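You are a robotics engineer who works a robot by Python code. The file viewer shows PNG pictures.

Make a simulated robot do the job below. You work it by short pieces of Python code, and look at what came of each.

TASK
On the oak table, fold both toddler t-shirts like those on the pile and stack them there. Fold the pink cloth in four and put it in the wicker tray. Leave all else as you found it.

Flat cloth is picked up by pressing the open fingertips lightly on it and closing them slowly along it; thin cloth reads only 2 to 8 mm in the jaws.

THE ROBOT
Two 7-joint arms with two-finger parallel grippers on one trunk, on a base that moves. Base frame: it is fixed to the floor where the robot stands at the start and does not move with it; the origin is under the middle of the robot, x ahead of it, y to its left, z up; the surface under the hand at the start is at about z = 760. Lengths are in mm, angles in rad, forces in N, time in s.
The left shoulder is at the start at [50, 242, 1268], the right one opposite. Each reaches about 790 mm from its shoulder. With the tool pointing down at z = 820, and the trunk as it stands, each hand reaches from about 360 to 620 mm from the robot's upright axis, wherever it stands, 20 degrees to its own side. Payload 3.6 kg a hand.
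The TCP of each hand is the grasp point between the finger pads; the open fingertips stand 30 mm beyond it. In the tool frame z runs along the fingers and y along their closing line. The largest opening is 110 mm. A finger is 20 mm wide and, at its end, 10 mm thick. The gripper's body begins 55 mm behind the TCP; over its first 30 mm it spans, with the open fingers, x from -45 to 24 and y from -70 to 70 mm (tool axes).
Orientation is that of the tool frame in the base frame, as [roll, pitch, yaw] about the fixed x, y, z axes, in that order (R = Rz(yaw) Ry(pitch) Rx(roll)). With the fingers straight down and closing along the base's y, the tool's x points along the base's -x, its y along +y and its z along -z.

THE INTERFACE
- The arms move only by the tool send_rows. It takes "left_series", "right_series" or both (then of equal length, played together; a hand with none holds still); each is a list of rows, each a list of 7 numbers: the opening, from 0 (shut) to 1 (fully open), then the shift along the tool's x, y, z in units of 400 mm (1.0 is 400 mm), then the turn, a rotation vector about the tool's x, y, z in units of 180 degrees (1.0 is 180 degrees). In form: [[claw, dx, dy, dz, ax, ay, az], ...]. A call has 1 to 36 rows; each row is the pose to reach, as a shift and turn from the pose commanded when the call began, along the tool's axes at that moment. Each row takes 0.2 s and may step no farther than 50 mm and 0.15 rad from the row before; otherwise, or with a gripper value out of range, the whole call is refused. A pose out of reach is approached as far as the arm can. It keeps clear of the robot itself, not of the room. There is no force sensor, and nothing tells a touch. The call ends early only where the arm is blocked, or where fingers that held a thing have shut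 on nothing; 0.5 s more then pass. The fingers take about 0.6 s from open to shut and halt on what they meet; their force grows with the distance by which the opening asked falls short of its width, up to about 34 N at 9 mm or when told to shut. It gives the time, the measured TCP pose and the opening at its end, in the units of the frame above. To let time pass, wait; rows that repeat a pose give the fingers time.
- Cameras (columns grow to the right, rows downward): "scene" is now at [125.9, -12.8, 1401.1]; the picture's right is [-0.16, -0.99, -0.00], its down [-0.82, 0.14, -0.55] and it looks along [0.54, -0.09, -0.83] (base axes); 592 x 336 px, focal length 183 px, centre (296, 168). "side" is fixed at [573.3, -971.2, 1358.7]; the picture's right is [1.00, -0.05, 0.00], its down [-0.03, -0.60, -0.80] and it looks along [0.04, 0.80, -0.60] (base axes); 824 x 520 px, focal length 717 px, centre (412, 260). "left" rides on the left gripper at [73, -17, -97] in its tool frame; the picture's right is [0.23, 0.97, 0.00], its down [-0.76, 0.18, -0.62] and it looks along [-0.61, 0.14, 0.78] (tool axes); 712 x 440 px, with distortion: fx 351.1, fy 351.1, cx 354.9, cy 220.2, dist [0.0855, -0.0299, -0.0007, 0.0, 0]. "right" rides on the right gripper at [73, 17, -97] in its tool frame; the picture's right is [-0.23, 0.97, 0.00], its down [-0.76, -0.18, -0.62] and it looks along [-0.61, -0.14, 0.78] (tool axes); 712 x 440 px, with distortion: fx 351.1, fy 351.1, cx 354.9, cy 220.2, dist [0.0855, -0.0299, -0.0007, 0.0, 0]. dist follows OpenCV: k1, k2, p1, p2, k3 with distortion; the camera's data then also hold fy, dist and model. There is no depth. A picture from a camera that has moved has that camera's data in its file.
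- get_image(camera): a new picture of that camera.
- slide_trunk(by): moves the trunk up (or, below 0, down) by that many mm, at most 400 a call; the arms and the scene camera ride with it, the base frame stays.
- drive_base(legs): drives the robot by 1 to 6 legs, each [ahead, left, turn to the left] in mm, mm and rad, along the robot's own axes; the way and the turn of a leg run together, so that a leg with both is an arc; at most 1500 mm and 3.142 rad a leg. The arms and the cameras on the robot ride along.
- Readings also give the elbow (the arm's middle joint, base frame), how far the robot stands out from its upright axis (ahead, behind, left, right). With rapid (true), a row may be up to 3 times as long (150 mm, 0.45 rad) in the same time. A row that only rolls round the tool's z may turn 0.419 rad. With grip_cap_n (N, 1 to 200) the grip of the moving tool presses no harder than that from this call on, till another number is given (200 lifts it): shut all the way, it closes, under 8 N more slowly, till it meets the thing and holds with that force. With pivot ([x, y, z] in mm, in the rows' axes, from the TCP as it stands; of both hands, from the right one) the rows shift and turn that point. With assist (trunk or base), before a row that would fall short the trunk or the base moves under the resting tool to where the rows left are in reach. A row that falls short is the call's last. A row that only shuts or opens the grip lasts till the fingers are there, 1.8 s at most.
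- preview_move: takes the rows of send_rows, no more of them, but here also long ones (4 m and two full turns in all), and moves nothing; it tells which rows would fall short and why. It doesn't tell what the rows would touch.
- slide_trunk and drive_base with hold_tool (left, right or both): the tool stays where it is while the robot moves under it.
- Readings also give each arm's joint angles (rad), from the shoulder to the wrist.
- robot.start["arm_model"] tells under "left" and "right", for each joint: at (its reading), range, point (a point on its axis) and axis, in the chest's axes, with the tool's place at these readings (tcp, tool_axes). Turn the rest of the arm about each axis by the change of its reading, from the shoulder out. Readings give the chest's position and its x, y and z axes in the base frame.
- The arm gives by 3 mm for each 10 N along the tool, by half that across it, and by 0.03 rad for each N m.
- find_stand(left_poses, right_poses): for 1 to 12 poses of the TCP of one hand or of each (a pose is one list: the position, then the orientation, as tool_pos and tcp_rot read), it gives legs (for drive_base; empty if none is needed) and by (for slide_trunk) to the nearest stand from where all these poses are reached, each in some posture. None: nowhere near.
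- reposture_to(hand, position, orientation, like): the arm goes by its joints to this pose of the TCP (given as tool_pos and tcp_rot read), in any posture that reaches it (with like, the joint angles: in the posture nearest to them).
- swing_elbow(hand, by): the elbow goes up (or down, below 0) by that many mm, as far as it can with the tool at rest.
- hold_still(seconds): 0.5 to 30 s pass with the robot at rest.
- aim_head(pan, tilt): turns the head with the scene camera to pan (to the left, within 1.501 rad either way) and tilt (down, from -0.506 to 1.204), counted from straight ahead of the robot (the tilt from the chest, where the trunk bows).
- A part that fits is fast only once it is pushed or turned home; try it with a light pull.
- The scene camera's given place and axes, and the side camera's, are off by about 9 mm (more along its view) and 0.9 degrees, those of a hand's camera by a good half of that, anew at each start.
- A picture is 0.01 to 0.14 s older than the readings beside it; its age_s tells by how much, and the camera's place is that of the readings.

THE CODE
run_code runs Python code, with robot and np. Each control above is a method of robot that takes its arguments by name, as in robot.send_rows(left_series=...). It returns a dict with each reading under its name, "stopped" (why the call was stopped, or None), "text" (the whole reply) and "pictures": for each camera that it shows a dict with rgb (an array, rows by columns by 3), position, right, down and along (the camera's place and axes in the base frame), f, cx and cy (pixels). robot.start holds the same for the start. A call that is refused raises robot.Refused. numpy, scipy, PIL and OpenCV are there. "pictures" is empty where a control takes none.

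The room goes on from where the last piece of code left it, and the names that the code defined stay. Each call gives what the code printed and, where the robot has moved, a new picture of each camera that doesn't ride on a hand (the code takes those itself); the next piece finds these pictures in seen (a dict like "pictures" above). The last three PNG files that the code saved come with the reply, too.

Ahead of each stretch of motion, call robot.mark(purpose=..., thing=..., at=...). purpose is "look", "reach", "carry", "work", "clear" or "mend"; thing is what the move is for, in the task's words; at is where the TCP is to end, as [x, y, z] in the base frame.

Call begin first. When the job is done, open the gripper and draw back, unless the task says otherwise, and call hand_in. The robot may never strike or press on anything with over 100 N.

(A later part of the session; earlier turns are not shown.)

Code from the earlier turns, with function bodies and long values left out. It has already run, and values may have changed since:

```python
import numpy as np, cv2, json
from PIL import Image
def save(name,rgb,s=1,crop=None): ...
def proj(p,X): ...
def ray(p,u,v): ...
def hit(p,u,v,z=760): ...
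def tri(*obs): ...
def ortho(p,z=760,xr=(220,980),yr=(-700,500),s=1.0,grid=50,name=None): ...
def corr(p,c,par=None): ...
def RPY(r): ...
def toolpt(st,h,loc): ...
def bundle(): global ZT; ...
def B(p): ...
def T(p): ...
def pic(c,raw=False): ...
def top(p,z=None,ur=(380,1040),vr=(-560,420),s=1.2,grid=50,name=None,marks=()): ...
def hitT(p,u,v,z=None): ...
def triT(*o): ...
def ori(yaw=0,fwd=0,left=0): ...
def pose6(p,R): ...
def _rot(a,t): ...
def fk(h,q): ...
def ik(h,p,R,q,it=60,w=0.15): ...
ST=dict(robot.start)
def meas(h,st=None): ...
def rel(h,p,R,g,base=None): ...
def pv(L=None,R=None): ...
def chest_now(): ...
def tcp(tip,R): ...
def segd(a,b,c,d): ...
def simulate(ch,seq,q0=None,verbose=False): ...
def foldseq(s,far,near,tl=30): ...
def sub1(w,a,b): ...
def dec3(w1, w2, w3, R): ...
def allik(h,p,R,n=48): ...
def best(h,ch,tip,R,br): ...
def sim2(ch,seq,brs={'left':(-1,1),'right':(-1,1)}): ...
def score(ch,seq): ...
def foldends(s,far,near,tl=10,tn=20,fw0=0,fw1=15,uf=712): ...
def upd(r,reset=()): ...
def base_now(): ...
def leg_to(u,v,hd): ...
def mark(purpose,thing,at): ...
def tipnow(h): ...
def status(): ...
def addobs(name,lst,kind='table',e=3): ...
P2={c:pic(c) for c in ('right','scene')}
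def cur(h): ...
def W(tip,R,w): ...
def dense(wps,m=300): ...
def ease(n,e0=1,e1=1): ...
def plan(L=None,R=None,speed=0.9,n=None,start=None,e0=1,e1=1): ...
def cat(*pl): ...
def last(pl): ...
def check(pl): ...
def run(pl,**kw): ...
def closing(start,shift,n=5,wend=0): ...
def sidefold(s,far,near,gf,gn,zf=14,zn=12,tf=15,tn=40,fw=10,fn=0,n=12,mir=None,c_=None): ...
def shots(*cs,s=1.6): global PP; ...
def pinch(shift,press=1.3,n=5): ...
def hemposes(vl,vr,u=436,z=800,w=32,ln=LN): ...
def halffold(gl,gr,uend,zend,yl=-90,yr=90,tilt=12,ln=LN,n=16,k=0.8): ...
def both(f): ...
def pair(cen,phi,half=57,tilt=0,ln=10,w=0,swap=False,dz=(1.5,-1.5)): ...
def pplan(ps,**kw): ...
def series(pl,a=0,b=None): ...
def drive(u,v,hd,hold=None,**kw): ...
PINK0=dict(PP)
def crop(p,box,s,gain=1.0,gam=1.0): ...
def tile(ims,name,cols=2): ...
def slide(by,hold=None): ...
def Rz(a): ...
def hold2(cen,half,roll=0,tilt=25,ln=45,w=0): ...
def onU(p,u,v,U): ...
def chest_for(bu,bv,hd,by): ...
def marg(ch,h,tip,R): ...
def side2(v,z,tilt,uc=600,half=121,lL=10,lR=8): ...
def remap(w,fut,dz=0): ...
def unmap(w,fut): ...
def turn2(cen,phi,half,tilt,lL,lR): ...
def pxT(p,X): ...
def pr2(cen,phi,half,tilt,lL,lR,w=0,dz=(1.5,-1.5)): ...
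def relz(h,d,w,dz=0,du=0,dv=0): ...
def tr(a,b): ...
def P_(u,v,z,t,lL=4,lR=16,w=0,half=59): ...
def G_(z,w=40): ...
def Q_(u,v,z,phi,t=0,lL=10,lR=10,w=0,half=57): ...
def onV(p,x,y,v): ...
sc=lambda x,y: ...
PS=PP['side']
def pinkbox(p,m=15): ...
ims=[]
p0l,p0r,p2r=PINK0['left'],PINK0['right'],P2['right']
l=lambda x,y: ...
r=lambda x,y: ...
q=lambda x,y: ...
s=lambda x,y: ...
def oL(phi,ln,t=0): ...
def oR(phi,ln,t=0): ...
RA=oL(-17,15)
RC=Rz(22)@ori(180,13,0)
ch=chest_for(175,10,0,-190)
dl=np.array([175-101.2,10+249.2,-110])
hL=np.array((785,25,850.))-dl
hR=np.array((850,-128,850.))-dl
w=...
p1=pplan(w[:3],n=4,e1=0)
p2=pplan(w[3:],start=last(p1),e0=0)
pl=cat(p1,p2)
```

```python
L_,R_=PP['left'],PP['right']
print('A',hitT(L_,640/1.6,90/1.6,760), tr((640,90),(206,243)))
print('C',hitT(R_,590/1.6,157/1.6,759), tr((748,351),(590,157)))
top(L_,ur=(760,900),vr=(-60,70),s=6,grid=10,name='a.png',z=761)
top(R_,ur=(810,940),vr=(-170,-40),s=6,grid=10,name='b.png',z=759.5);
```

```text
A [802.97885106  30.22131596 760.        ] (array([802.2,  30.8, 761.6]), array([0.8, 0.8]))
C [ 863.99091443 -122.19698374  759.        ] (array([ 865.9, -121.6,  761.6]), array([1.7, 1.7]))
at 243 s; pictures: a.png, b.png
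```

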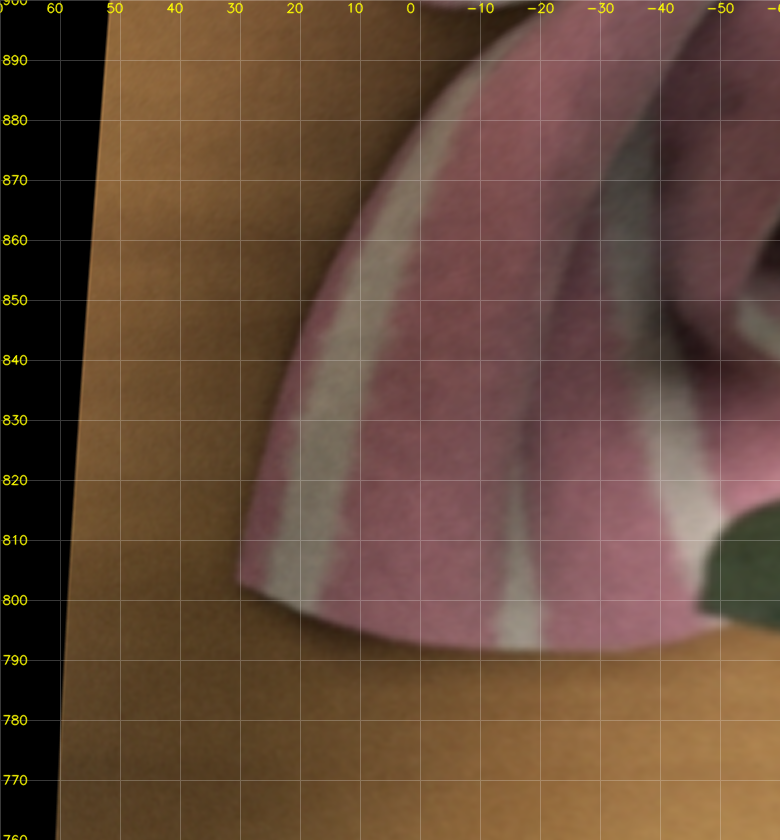

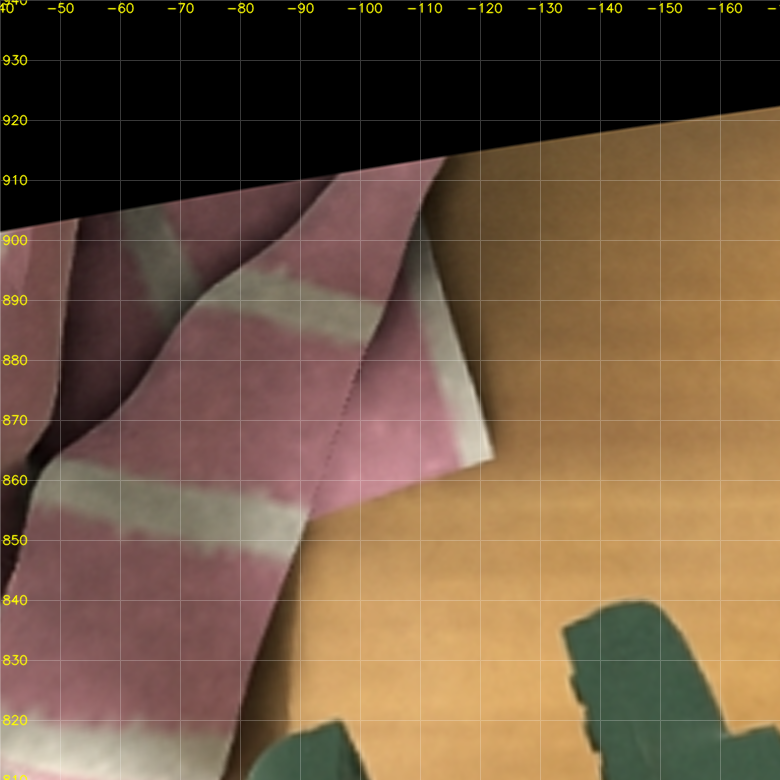

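```python
RB=Rz(-23)@ori(180,24,0); RA=oL(-17,15)
ch=(T(ST['chest position']) if False else chest_for(172.6,12.9,0.4,-190))
print(marg(ch,'right',np.array((915,-114,764.)),RB),marg(ch,'left',np.array((807,16,762.)),RA))
pl=plan(L=[W((805,18,792),RA,24)],R=[W((885,-124,835),Rz(-3)@ori(180,20,0),22),W((902,-116,808),RB,22)])
if check(pl):
    run(pl); status(); shots('left','right')
    Image.fromarray(crop(PP['side'],(505,225,685,350),7,gain=1.4)).save('c.png')
```

```text
0.5 0.4
[8 rows] every row is in reach
t 244.6 base [172.7  12.9   0.4] chest [ 265.   13. 1080.] tilt 0.26 trunk [-193.0, 570.0]
 left: tip [805.2  17.  790.2] off [ 0.4 -1.  -1.8] ang 0.4 w 25.3 q [ 1.51  0.   -1.07  0.8   1.86 -1.93 -0.56] el [582. 232. 989.]
 right: tip [ 902.4 -116.6  806.4] off [ 0.5 -0.6 -1.6] ang 0.2 w 21.9 q [ 1.4   0.09 -0.87  0.97  1.09 -1.92 -1.52] el [ 578. -234.  962.]
at 245 s; pictures: scene, side, a.png, b.png, c.png
```

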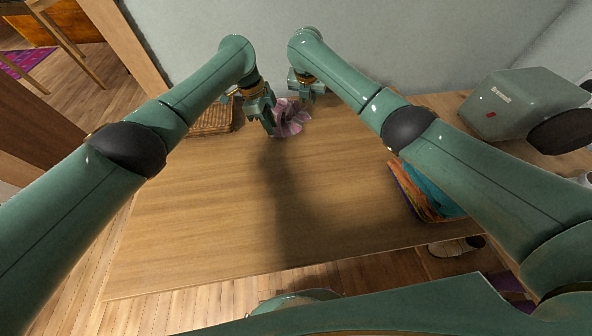

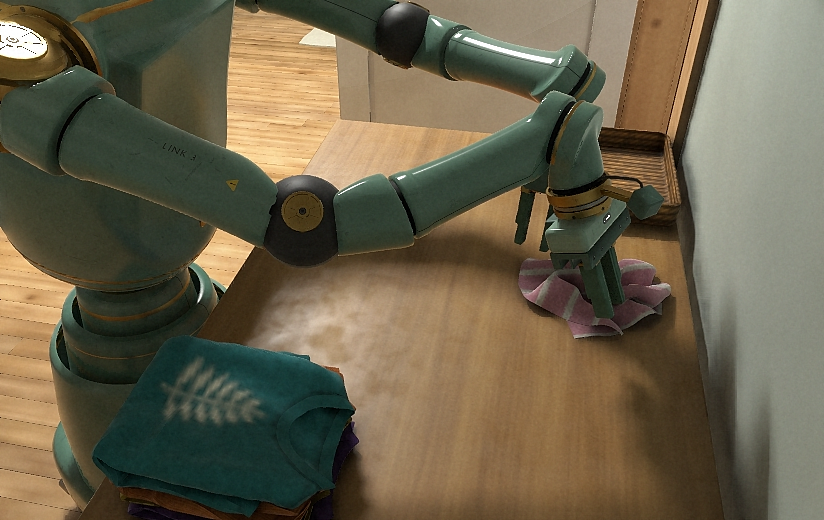

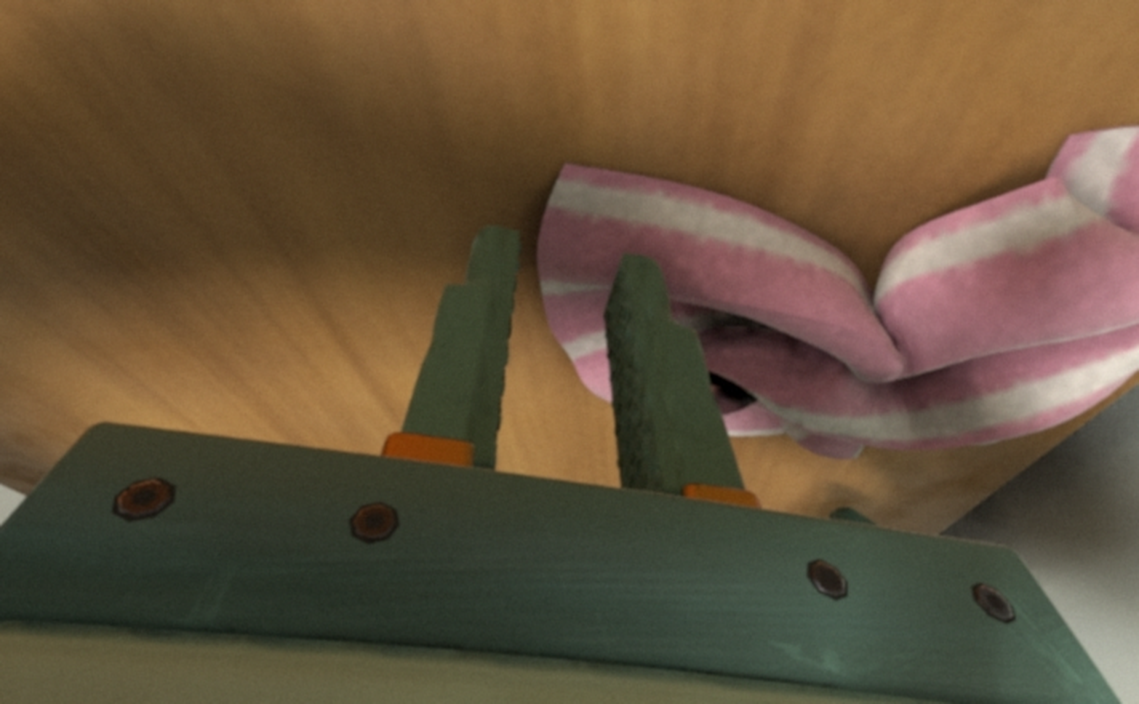

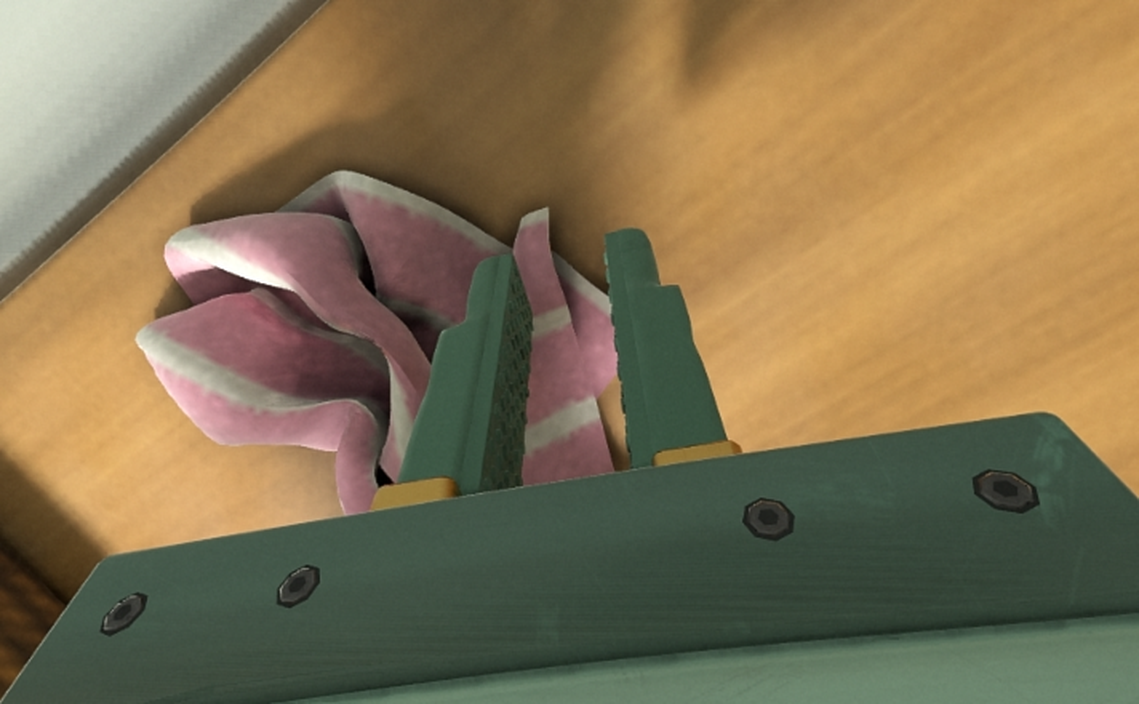

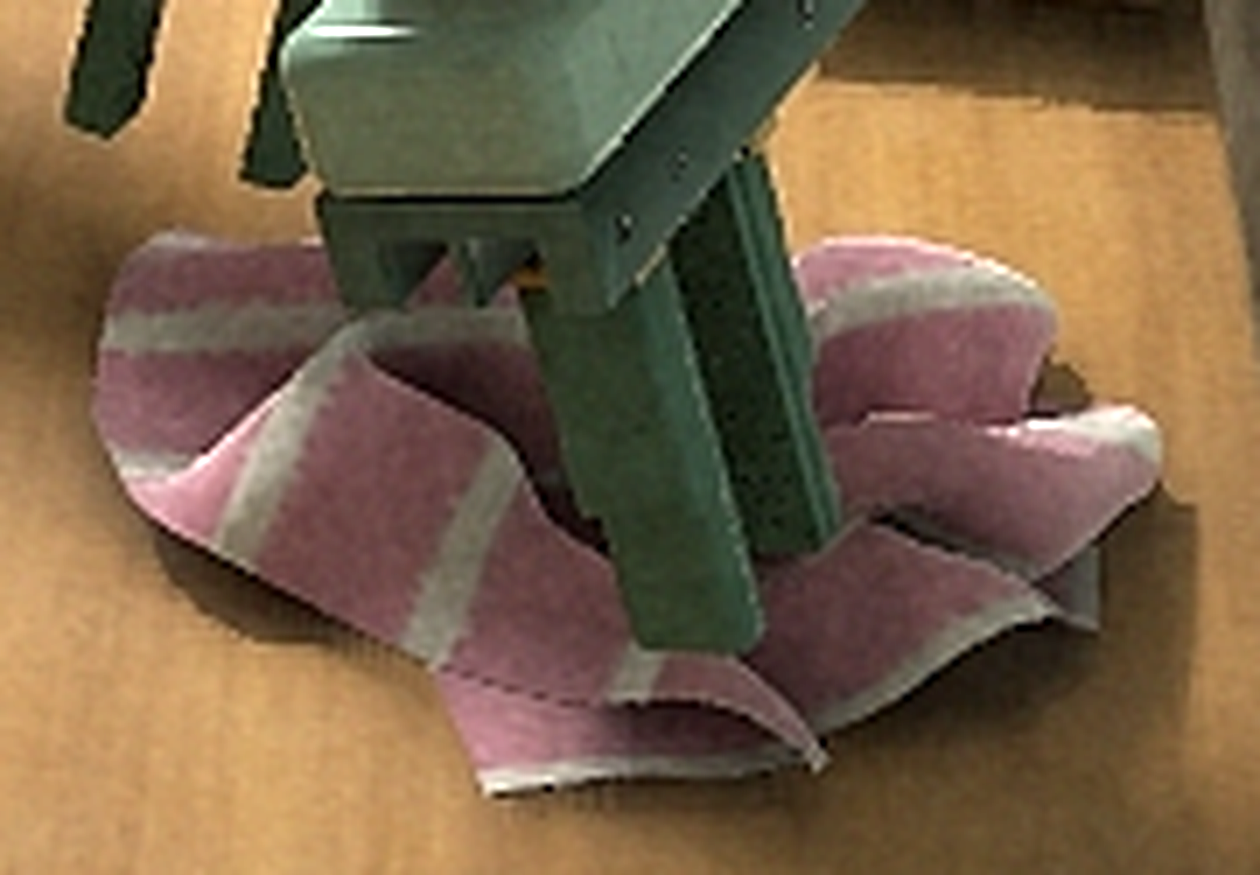

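```python
L_,R_=PP['left'],PP['right']; S_=PP['side']
Image.fromarray(crop(R_,(270,100,410,240),7,gain=1.5)).save('a.png')
Image.fromarray(crop(PS,(570,300,660,350),14,gain=1.4)).save('b.png')
r2=lambda x,y:(R_,x/1.6,y/1.6)
print('B',triT(r2(548,208),s(943,715)),'B left',triT(r2(522,216),s(925,690)))
print('stripe6 edge',triT(r2(571,318),s(715,640)))
print('lobe tip',triT(r2(340,172),s(1207,537)))
# white edge of the lower layer: intersect right-cam rays with side-cam edge curve
ed=np.array([(553,748),(745,728),(880,718),(945,682),(1040,630),(1120,580),(1207,540)],float)
tt=np.linspace(0,6,200); E_=np.stack([np.interp(tt,range(7),ed[:,k]) for k in (0,1)],1)
for pt in ((605,293),(556,253),(510,246),(470,224),(420,196)):
    res=[triT(r2(*pt),s(*e)) for e in E_]; k=int(np.argmin([x[1].max() for x in res])); print(pt,res[k])
for z in (765,772,779): print(z,[hitT(*r2(x,y),z).round(0)[:2] for x,y in((548,208),(522,216),(513,245),(551,250),(528,290))])
```

```text
B (array([ 922.2, -115. ,  764.3]), array([2.1, 2.1])) B left (array([ 923. , -105.5,  760.3]), array([0.4, 0.4]))
stripe6 edge (array([ 888.3, -100. ,  761.1]), array([2.9, 2.9]))
lobe tip (array([967. , -65.6, 765.3]), array([1.2, 1.2]))
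(605, 293) (array([ 884.8, -112.6,  750. ]), array([0., 0.]))
(556, 253) (array([ 906.7, -106.5,  751.3]), array([0., 0.]))
(510, 246) (array([918.5, -92.3, 741.5]), array([0.1, 0.1]))
(470, 224) (array([932.5, -86.9, 750.5]), array([0.1, 0.1]))
(420, 196) (array([947.9, -81.7, 763. ]), array([0., 0.]))
765 [array([ 920., -115.]), array([ 923., -106.]), array([917., -98.]), array([ 909., -108.]), array([902., -93.])]
772 [array([ 920., -116.]), array([ 922., -107.]), array([ 917., -100.]), array([ 909., -109.]), array([903., -95.])]
779 [array([ 919., -116.]), array([ 922., -109.]), array([ 917., -101.]), array([ 909., -110.]), array([903., -97.])]
at 245 s; pictures: a.png, b.png
```

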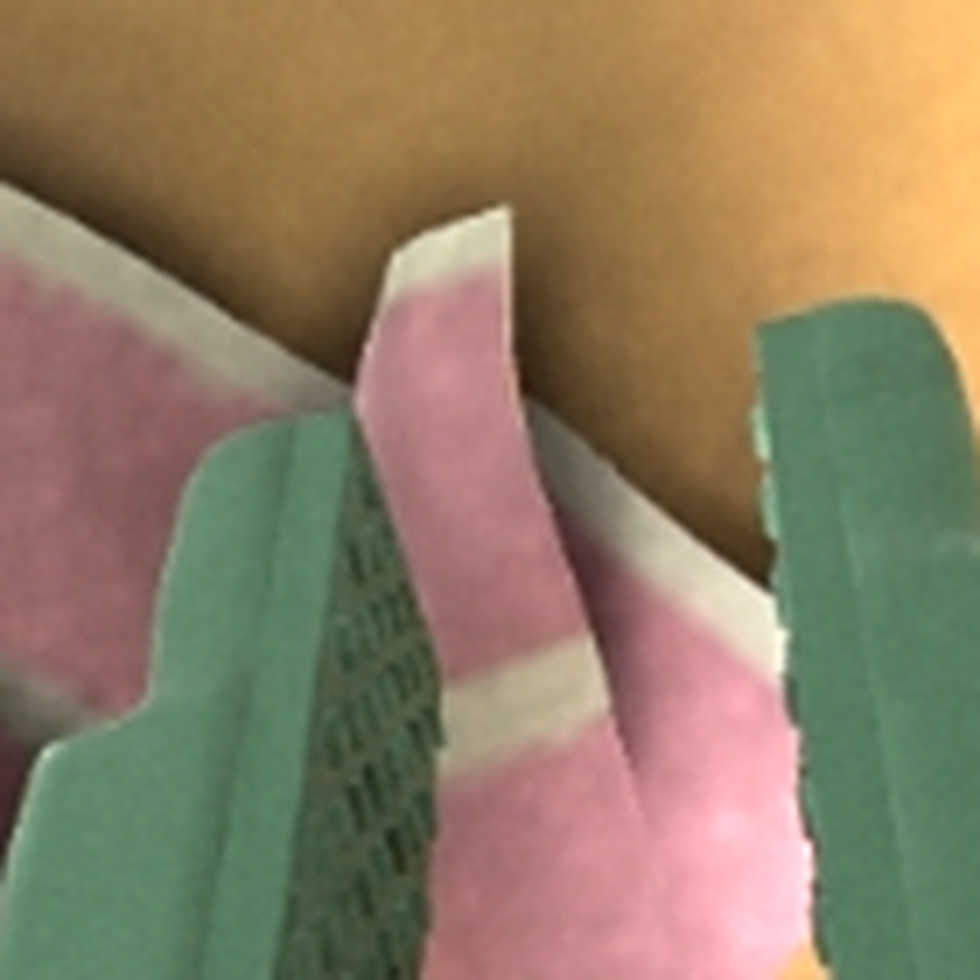

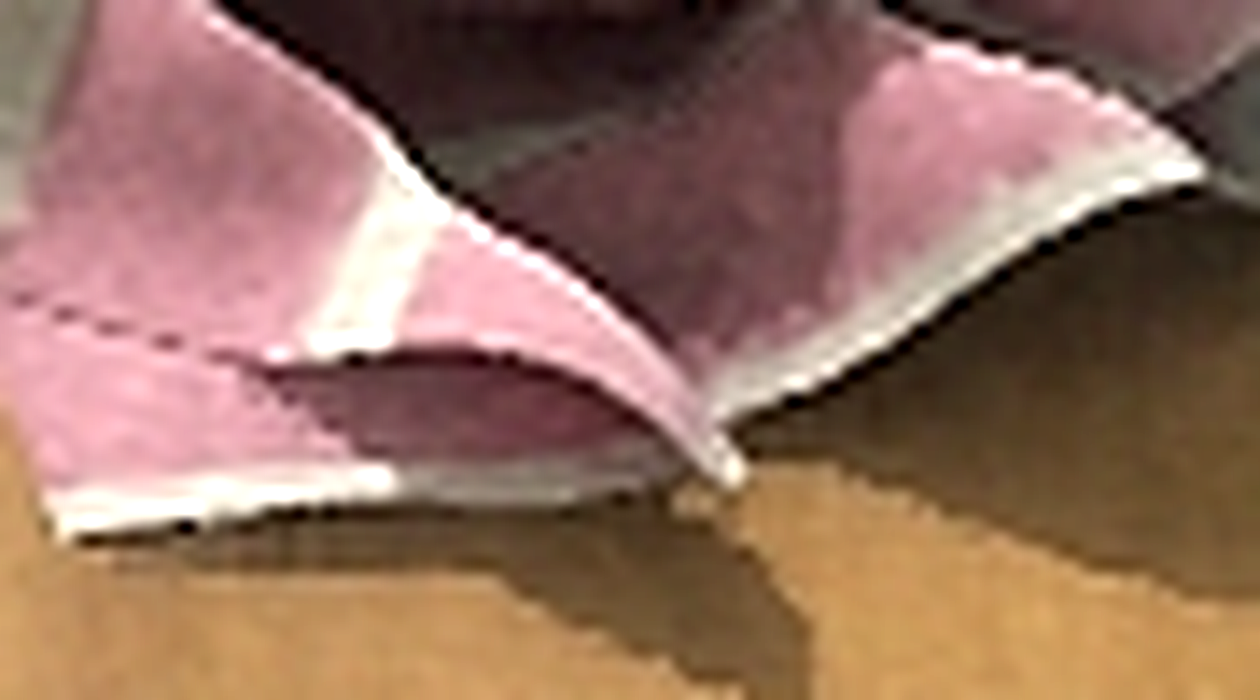

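```python
RB=Rz(30)@ori(180,25,0)
print(marg(ch,'right',np.array((923,-109,763.)),RB))
pl=plan(L=[W((805,13,776),RA,24),W((805,12,761),RA,24)],R=[W((915,-112,795),Rz(12)@ori(180,25,0),22),W((922,-109,780),RB,22),W((923.3,-108.9,760.5),RB,22)])
if check(pl):
    run(pl); status(); shots('left','right')
    Image.fromarray(crop(PP['side'],(505,225,685,350),7,gain=1.4)).save('c.png')
```

```text
0.7
[9 rows] every row is in reach
t 246.7 base [172.7  12.9   0.4] chest [ 263.   13. 1081.] tilt 0.258 trunk [-193.0, 570.0]
 left: tip [804.5  11.8 764.1] off [-0.5 -0.2  3.1] ang 0.3 w 25.5 q [ 1.47 -0.03 -1.07  0.74  1.79 -1.85 -0.63] el [578. 223. 979.]
 right: tip [ 923.4 -108.4  763. ] off [-0.   0.5  2.4] ang 0.2 w 21.9 q [ 1.37  0.17 -0.84  0.82  1.26 -1.46 -2.81] el [ 573. -259.  955.]
at 247 s; pictures: scene, side, a.png, b.png, c.png
```

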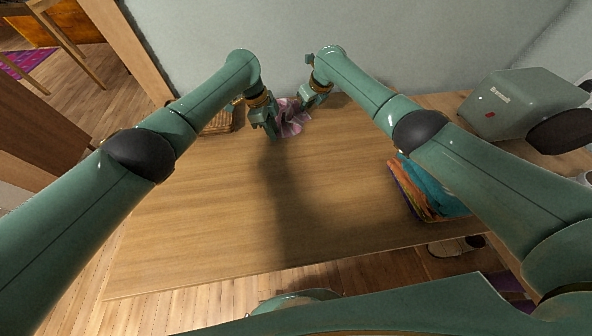

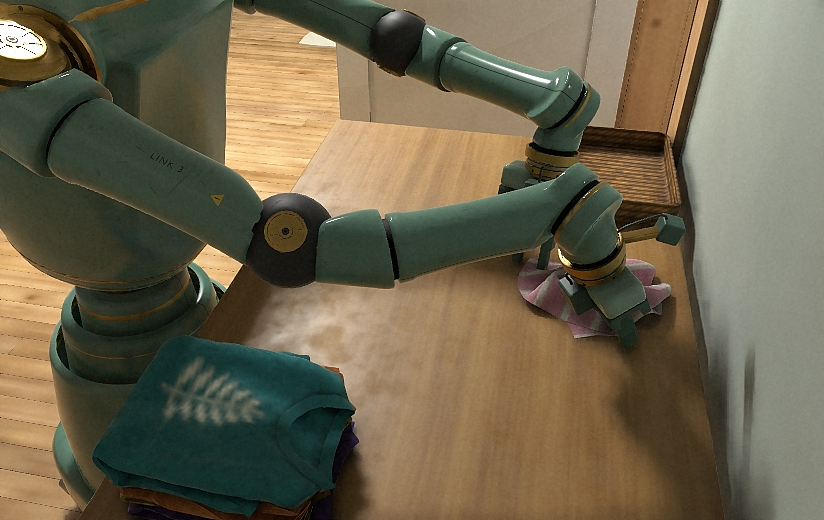

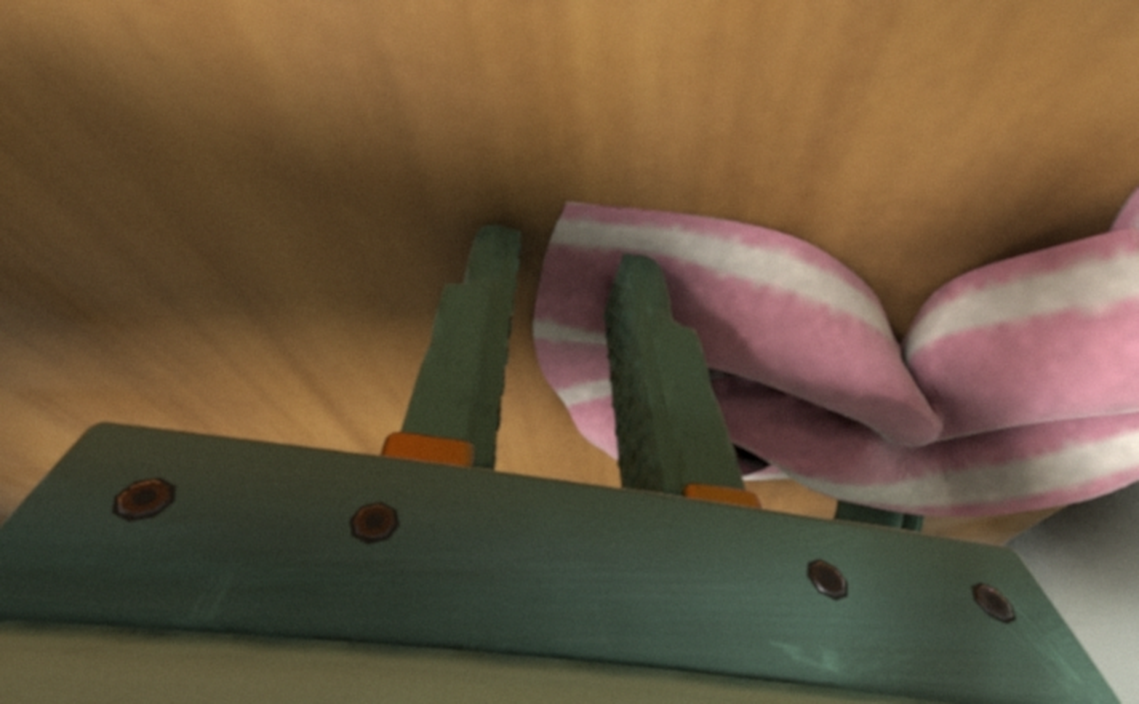

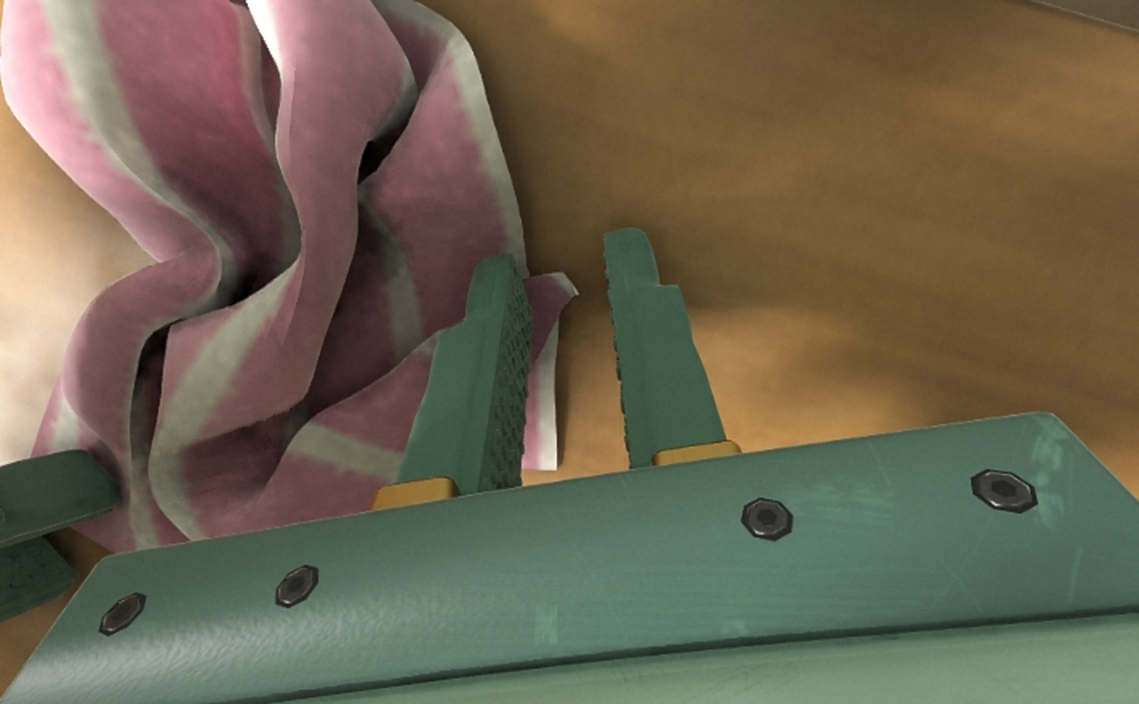

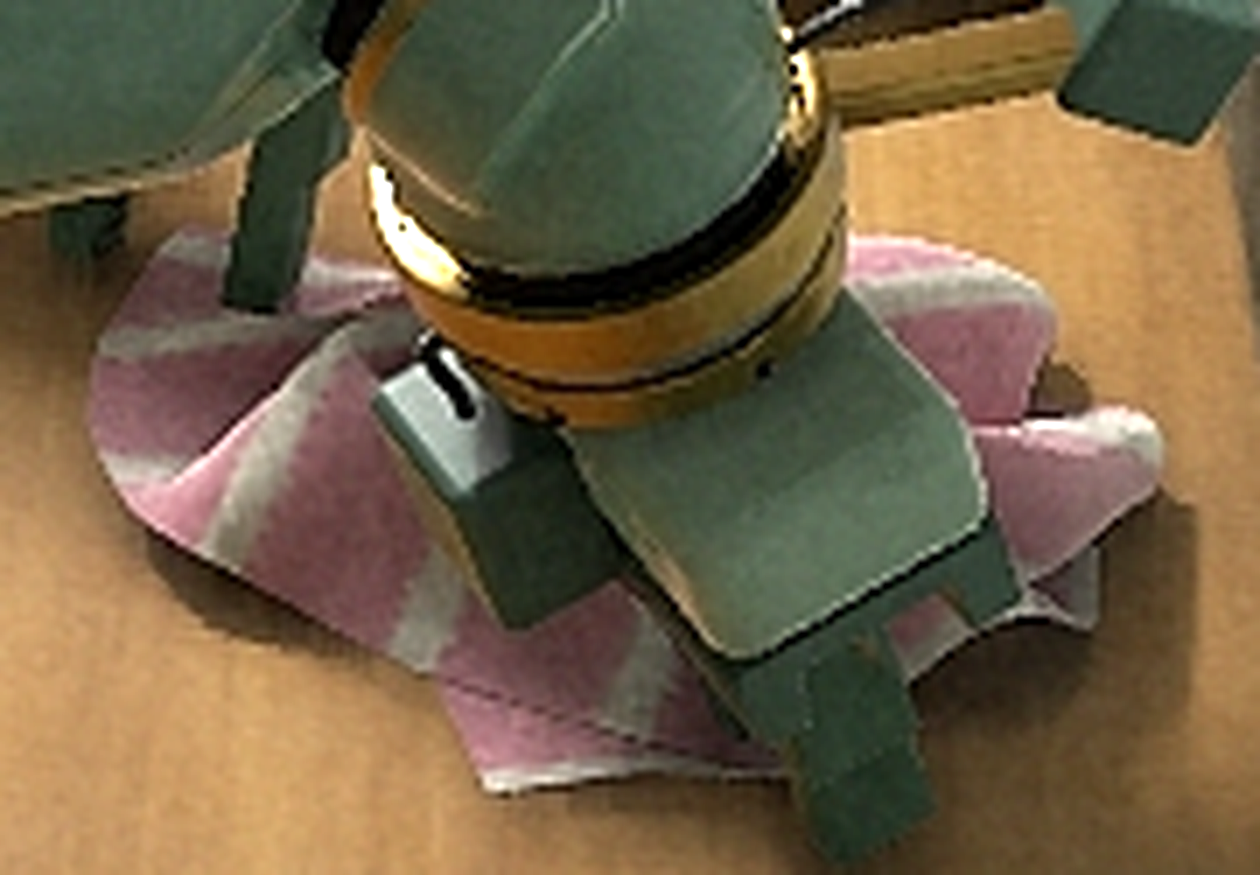

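```python
pinch({'left':(4,-1.2,0),'right':(-4,7,0)}); status(); shots('left','right')
```

```text
{'left': 0.0, 'right': 8.4}
t 253.1 base [172.7  12.9   0.4] chest [ 264.   13. 1080.] tilt 0.259 trunk [-193.0, 570.0]
 left: tip [808.3  10.  764.2] off [-0.7 -0.7  1.4] ang 0.4 w 0.0 q [ 1.48 -0.05 -1.07  0.7   1.78 -1.84 -0.66] el [579. 217. 982.]
 right: tip [ 919.6 -102.8  763.2] off [ 0.1 -0.8  1.5] ang 0.4 w 8.4 q [ 1.36  0.18 -0.85  0.86  1.25 -1.47 -2.77] el [ 572. -261.  951.]
at 253 s; pictures: scene, side, a.png, b.png
```

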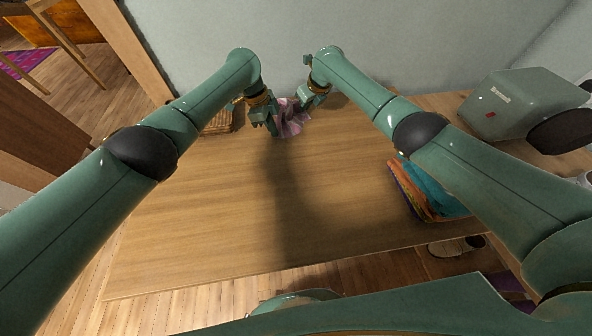

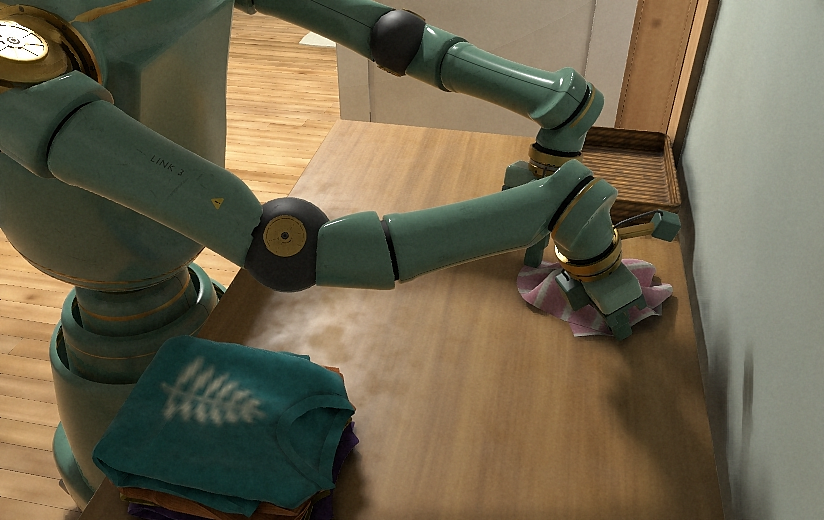

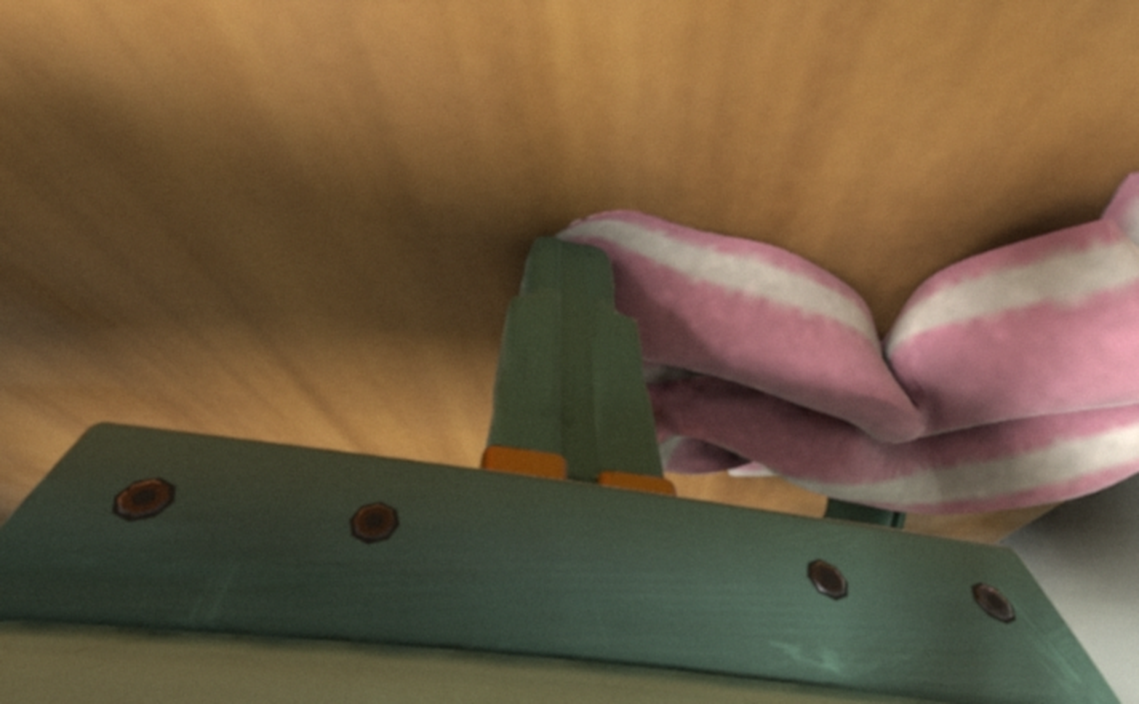

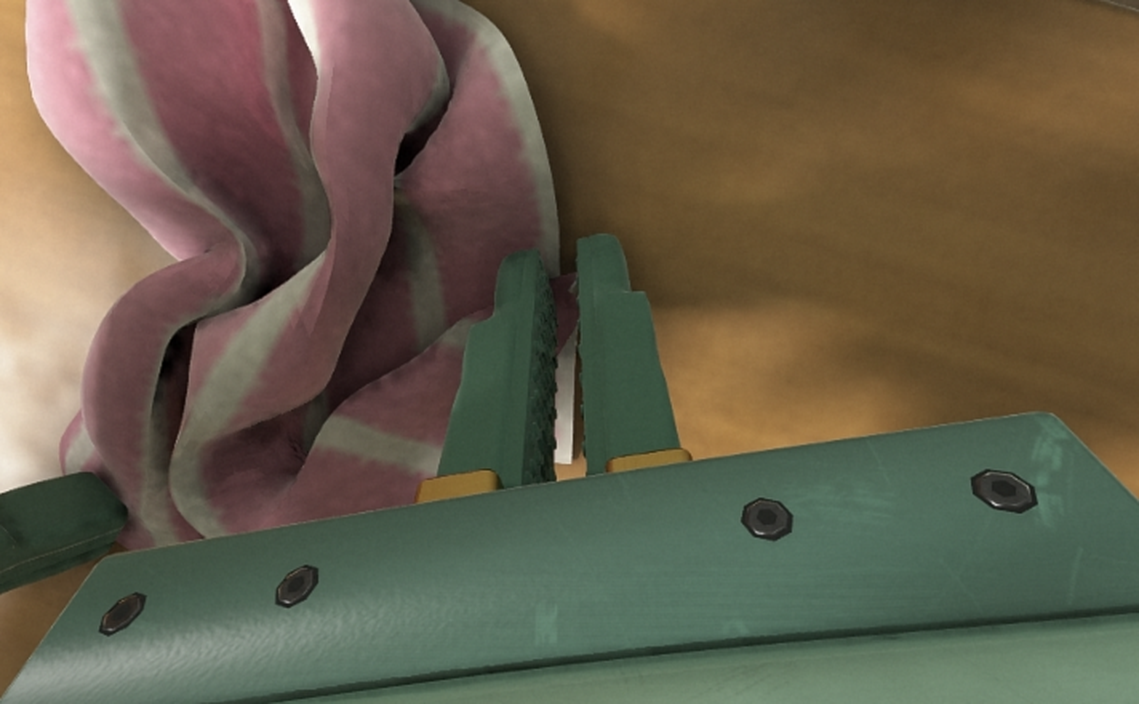

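```python
Image.fromarray(crop(PP['right'],(290,120,420,300),6,gain=1.9)).save('a.png')
Image.fromarray(crop(PP['left'],(300,100,440,220),7,gain=1.7)).save('b.png')
Image.fromarray(crop(PP['side'],(505,225,685,350),7,gain=1.4)).save('c.png')
print(ST['text'])
```

```text
clock: 0.0
left_tool_pos: [350.2, -14.4, 999.4]
left_tcp_rot: [3.142, 0.0, -3.138]
left_grip_width: 110.0
left_joint angles: [1.443, 0.199, -1.614, 1.878, 1.95, -1.885, 2.292]
left_elbow: [354.0, 275.1, 1201.1]
right_tool_pos: [355.8, -380.4, 992.6]
right_tcp_rot: [3.138, -0.007, -3.14]
right_grip_width: 110.0
right_joint angles: [0.227, 0.829, 0.0, 2.11, 2.82, 2.864, 2.288]
right_elbow: [109.2, -471.9, 1063.2]
trunk travel left (down, up): [-383.0, 380.0]
robot x, y, heading: [-1.5, 2.6, 0.002]
stands out: [420.0, 280.0, 330.0, 550.0]
chest position: [30.6, -0.2, 1269.3]
chest axes: [[0.9965, 0.0, -0.084], [0.0, 1.0, 0.0002], [0.084, -0.0002, 0.9965]]
head pan, tilt: [-0.164, 0.986]
at 253 s; pictures: a.png, b.png, c.png
```

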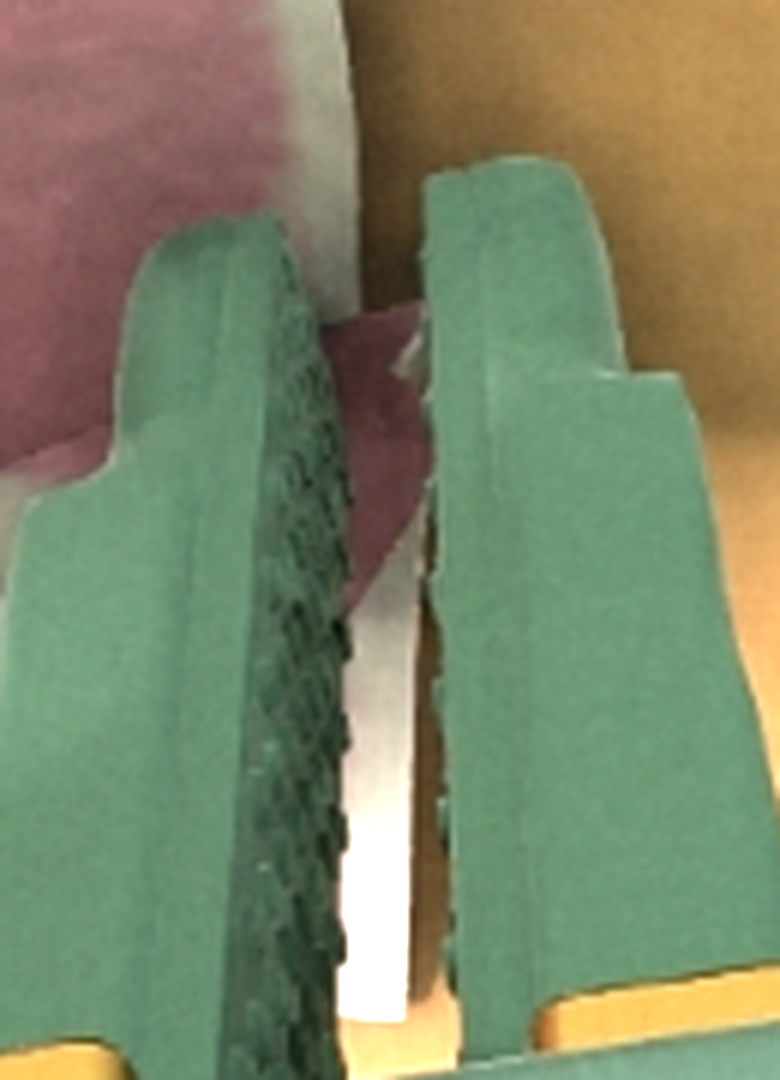

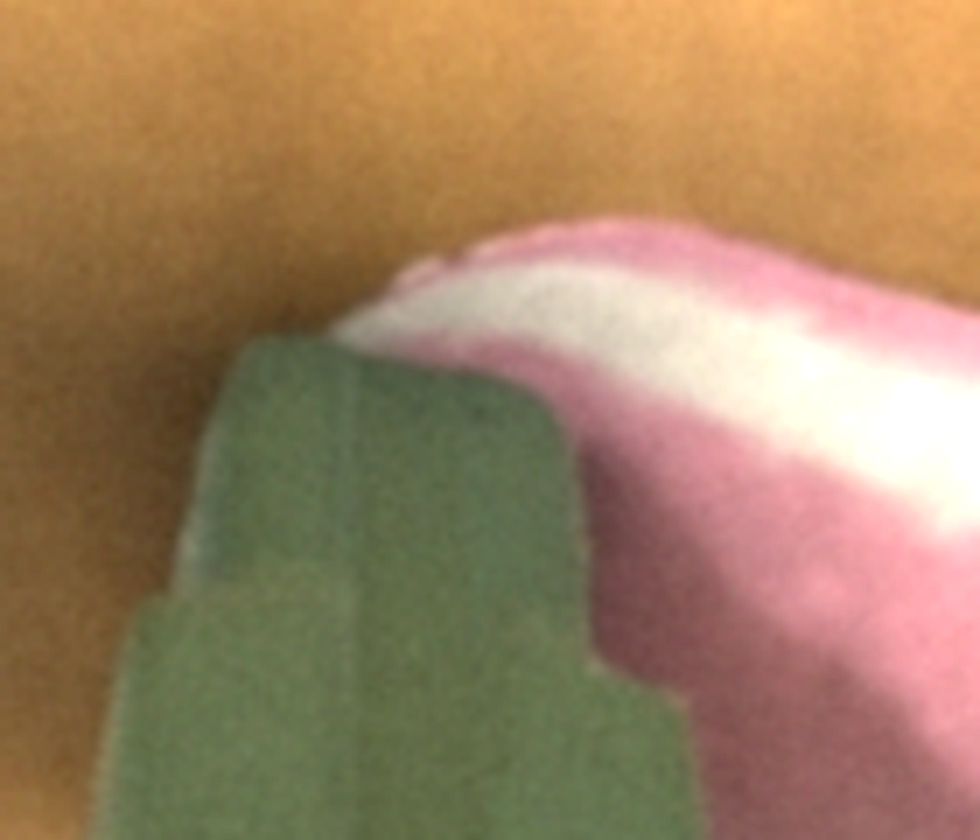

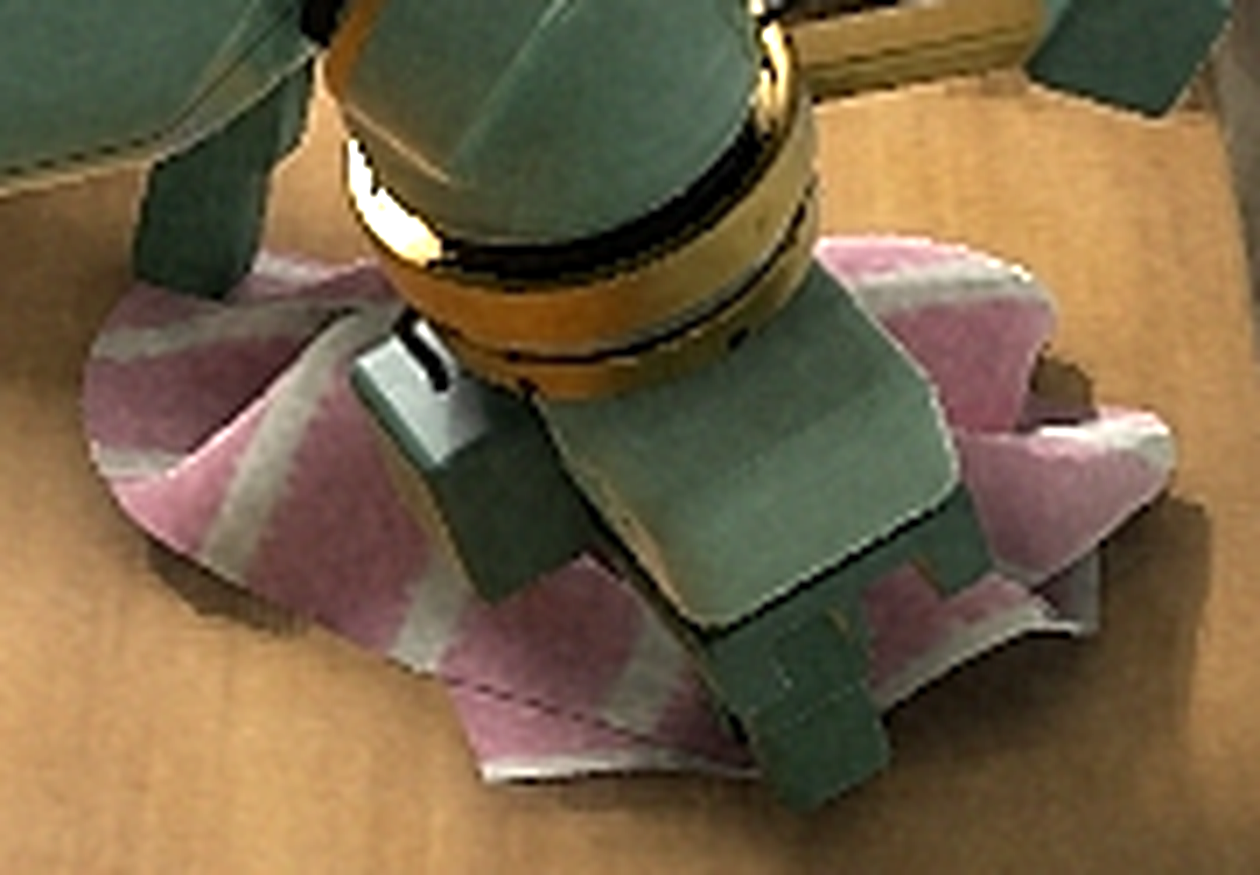

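```python
tl,Rl,_=cur('left'); tr_,Rr,_=cur('right')
pl={'left':[(tl+[0,0,7],Rl,0.),(tl+[3,0,13],Rl,14.),(tl+[7,-1,15],Rl,28.)],
    'right':[(tr_+[0,0,2.5],Rr,0.),(tr_+[0,0,4],Rr,0.),(tr_+[0,0,10],Rr,0.)]}
if check(pl):
    mark('mend','pink cloth corner: pinch again',(815,10,790))
    run(pl); status(); shots('left','right')
    Image.fromarray(crop(PP['right'],(290,120,420,300),6,gain=1.9)).save('c.png')
```

```text
[3 rows] every row is in reach
t 254.2 base [172.7  12.9   0.4] chest [ 265.   13. 1080.] tilt 0.26 trunk [-193.0, 570.0]
 left: tip [815.3   9.2 776.8] off [-0.4 -0.5 -1. ] ang 0.5 w 27.9 q [ 1.52 -0.08 -1.05  0.62  1.8  -1.86 -0.68] el [581. 206. 995.]
 right: tip [ 919.6 -102.3  769.6] off [ 0.3 -0.4 -2. ] ang 0.2 w 1.3 q [ 1.37  0.18 -0.84  0.87  1.27 -1.5  -2.75] el [ 572. -261.  953.]
at 254 s; pictures: scene, side, a.png, b.png, c.png
```

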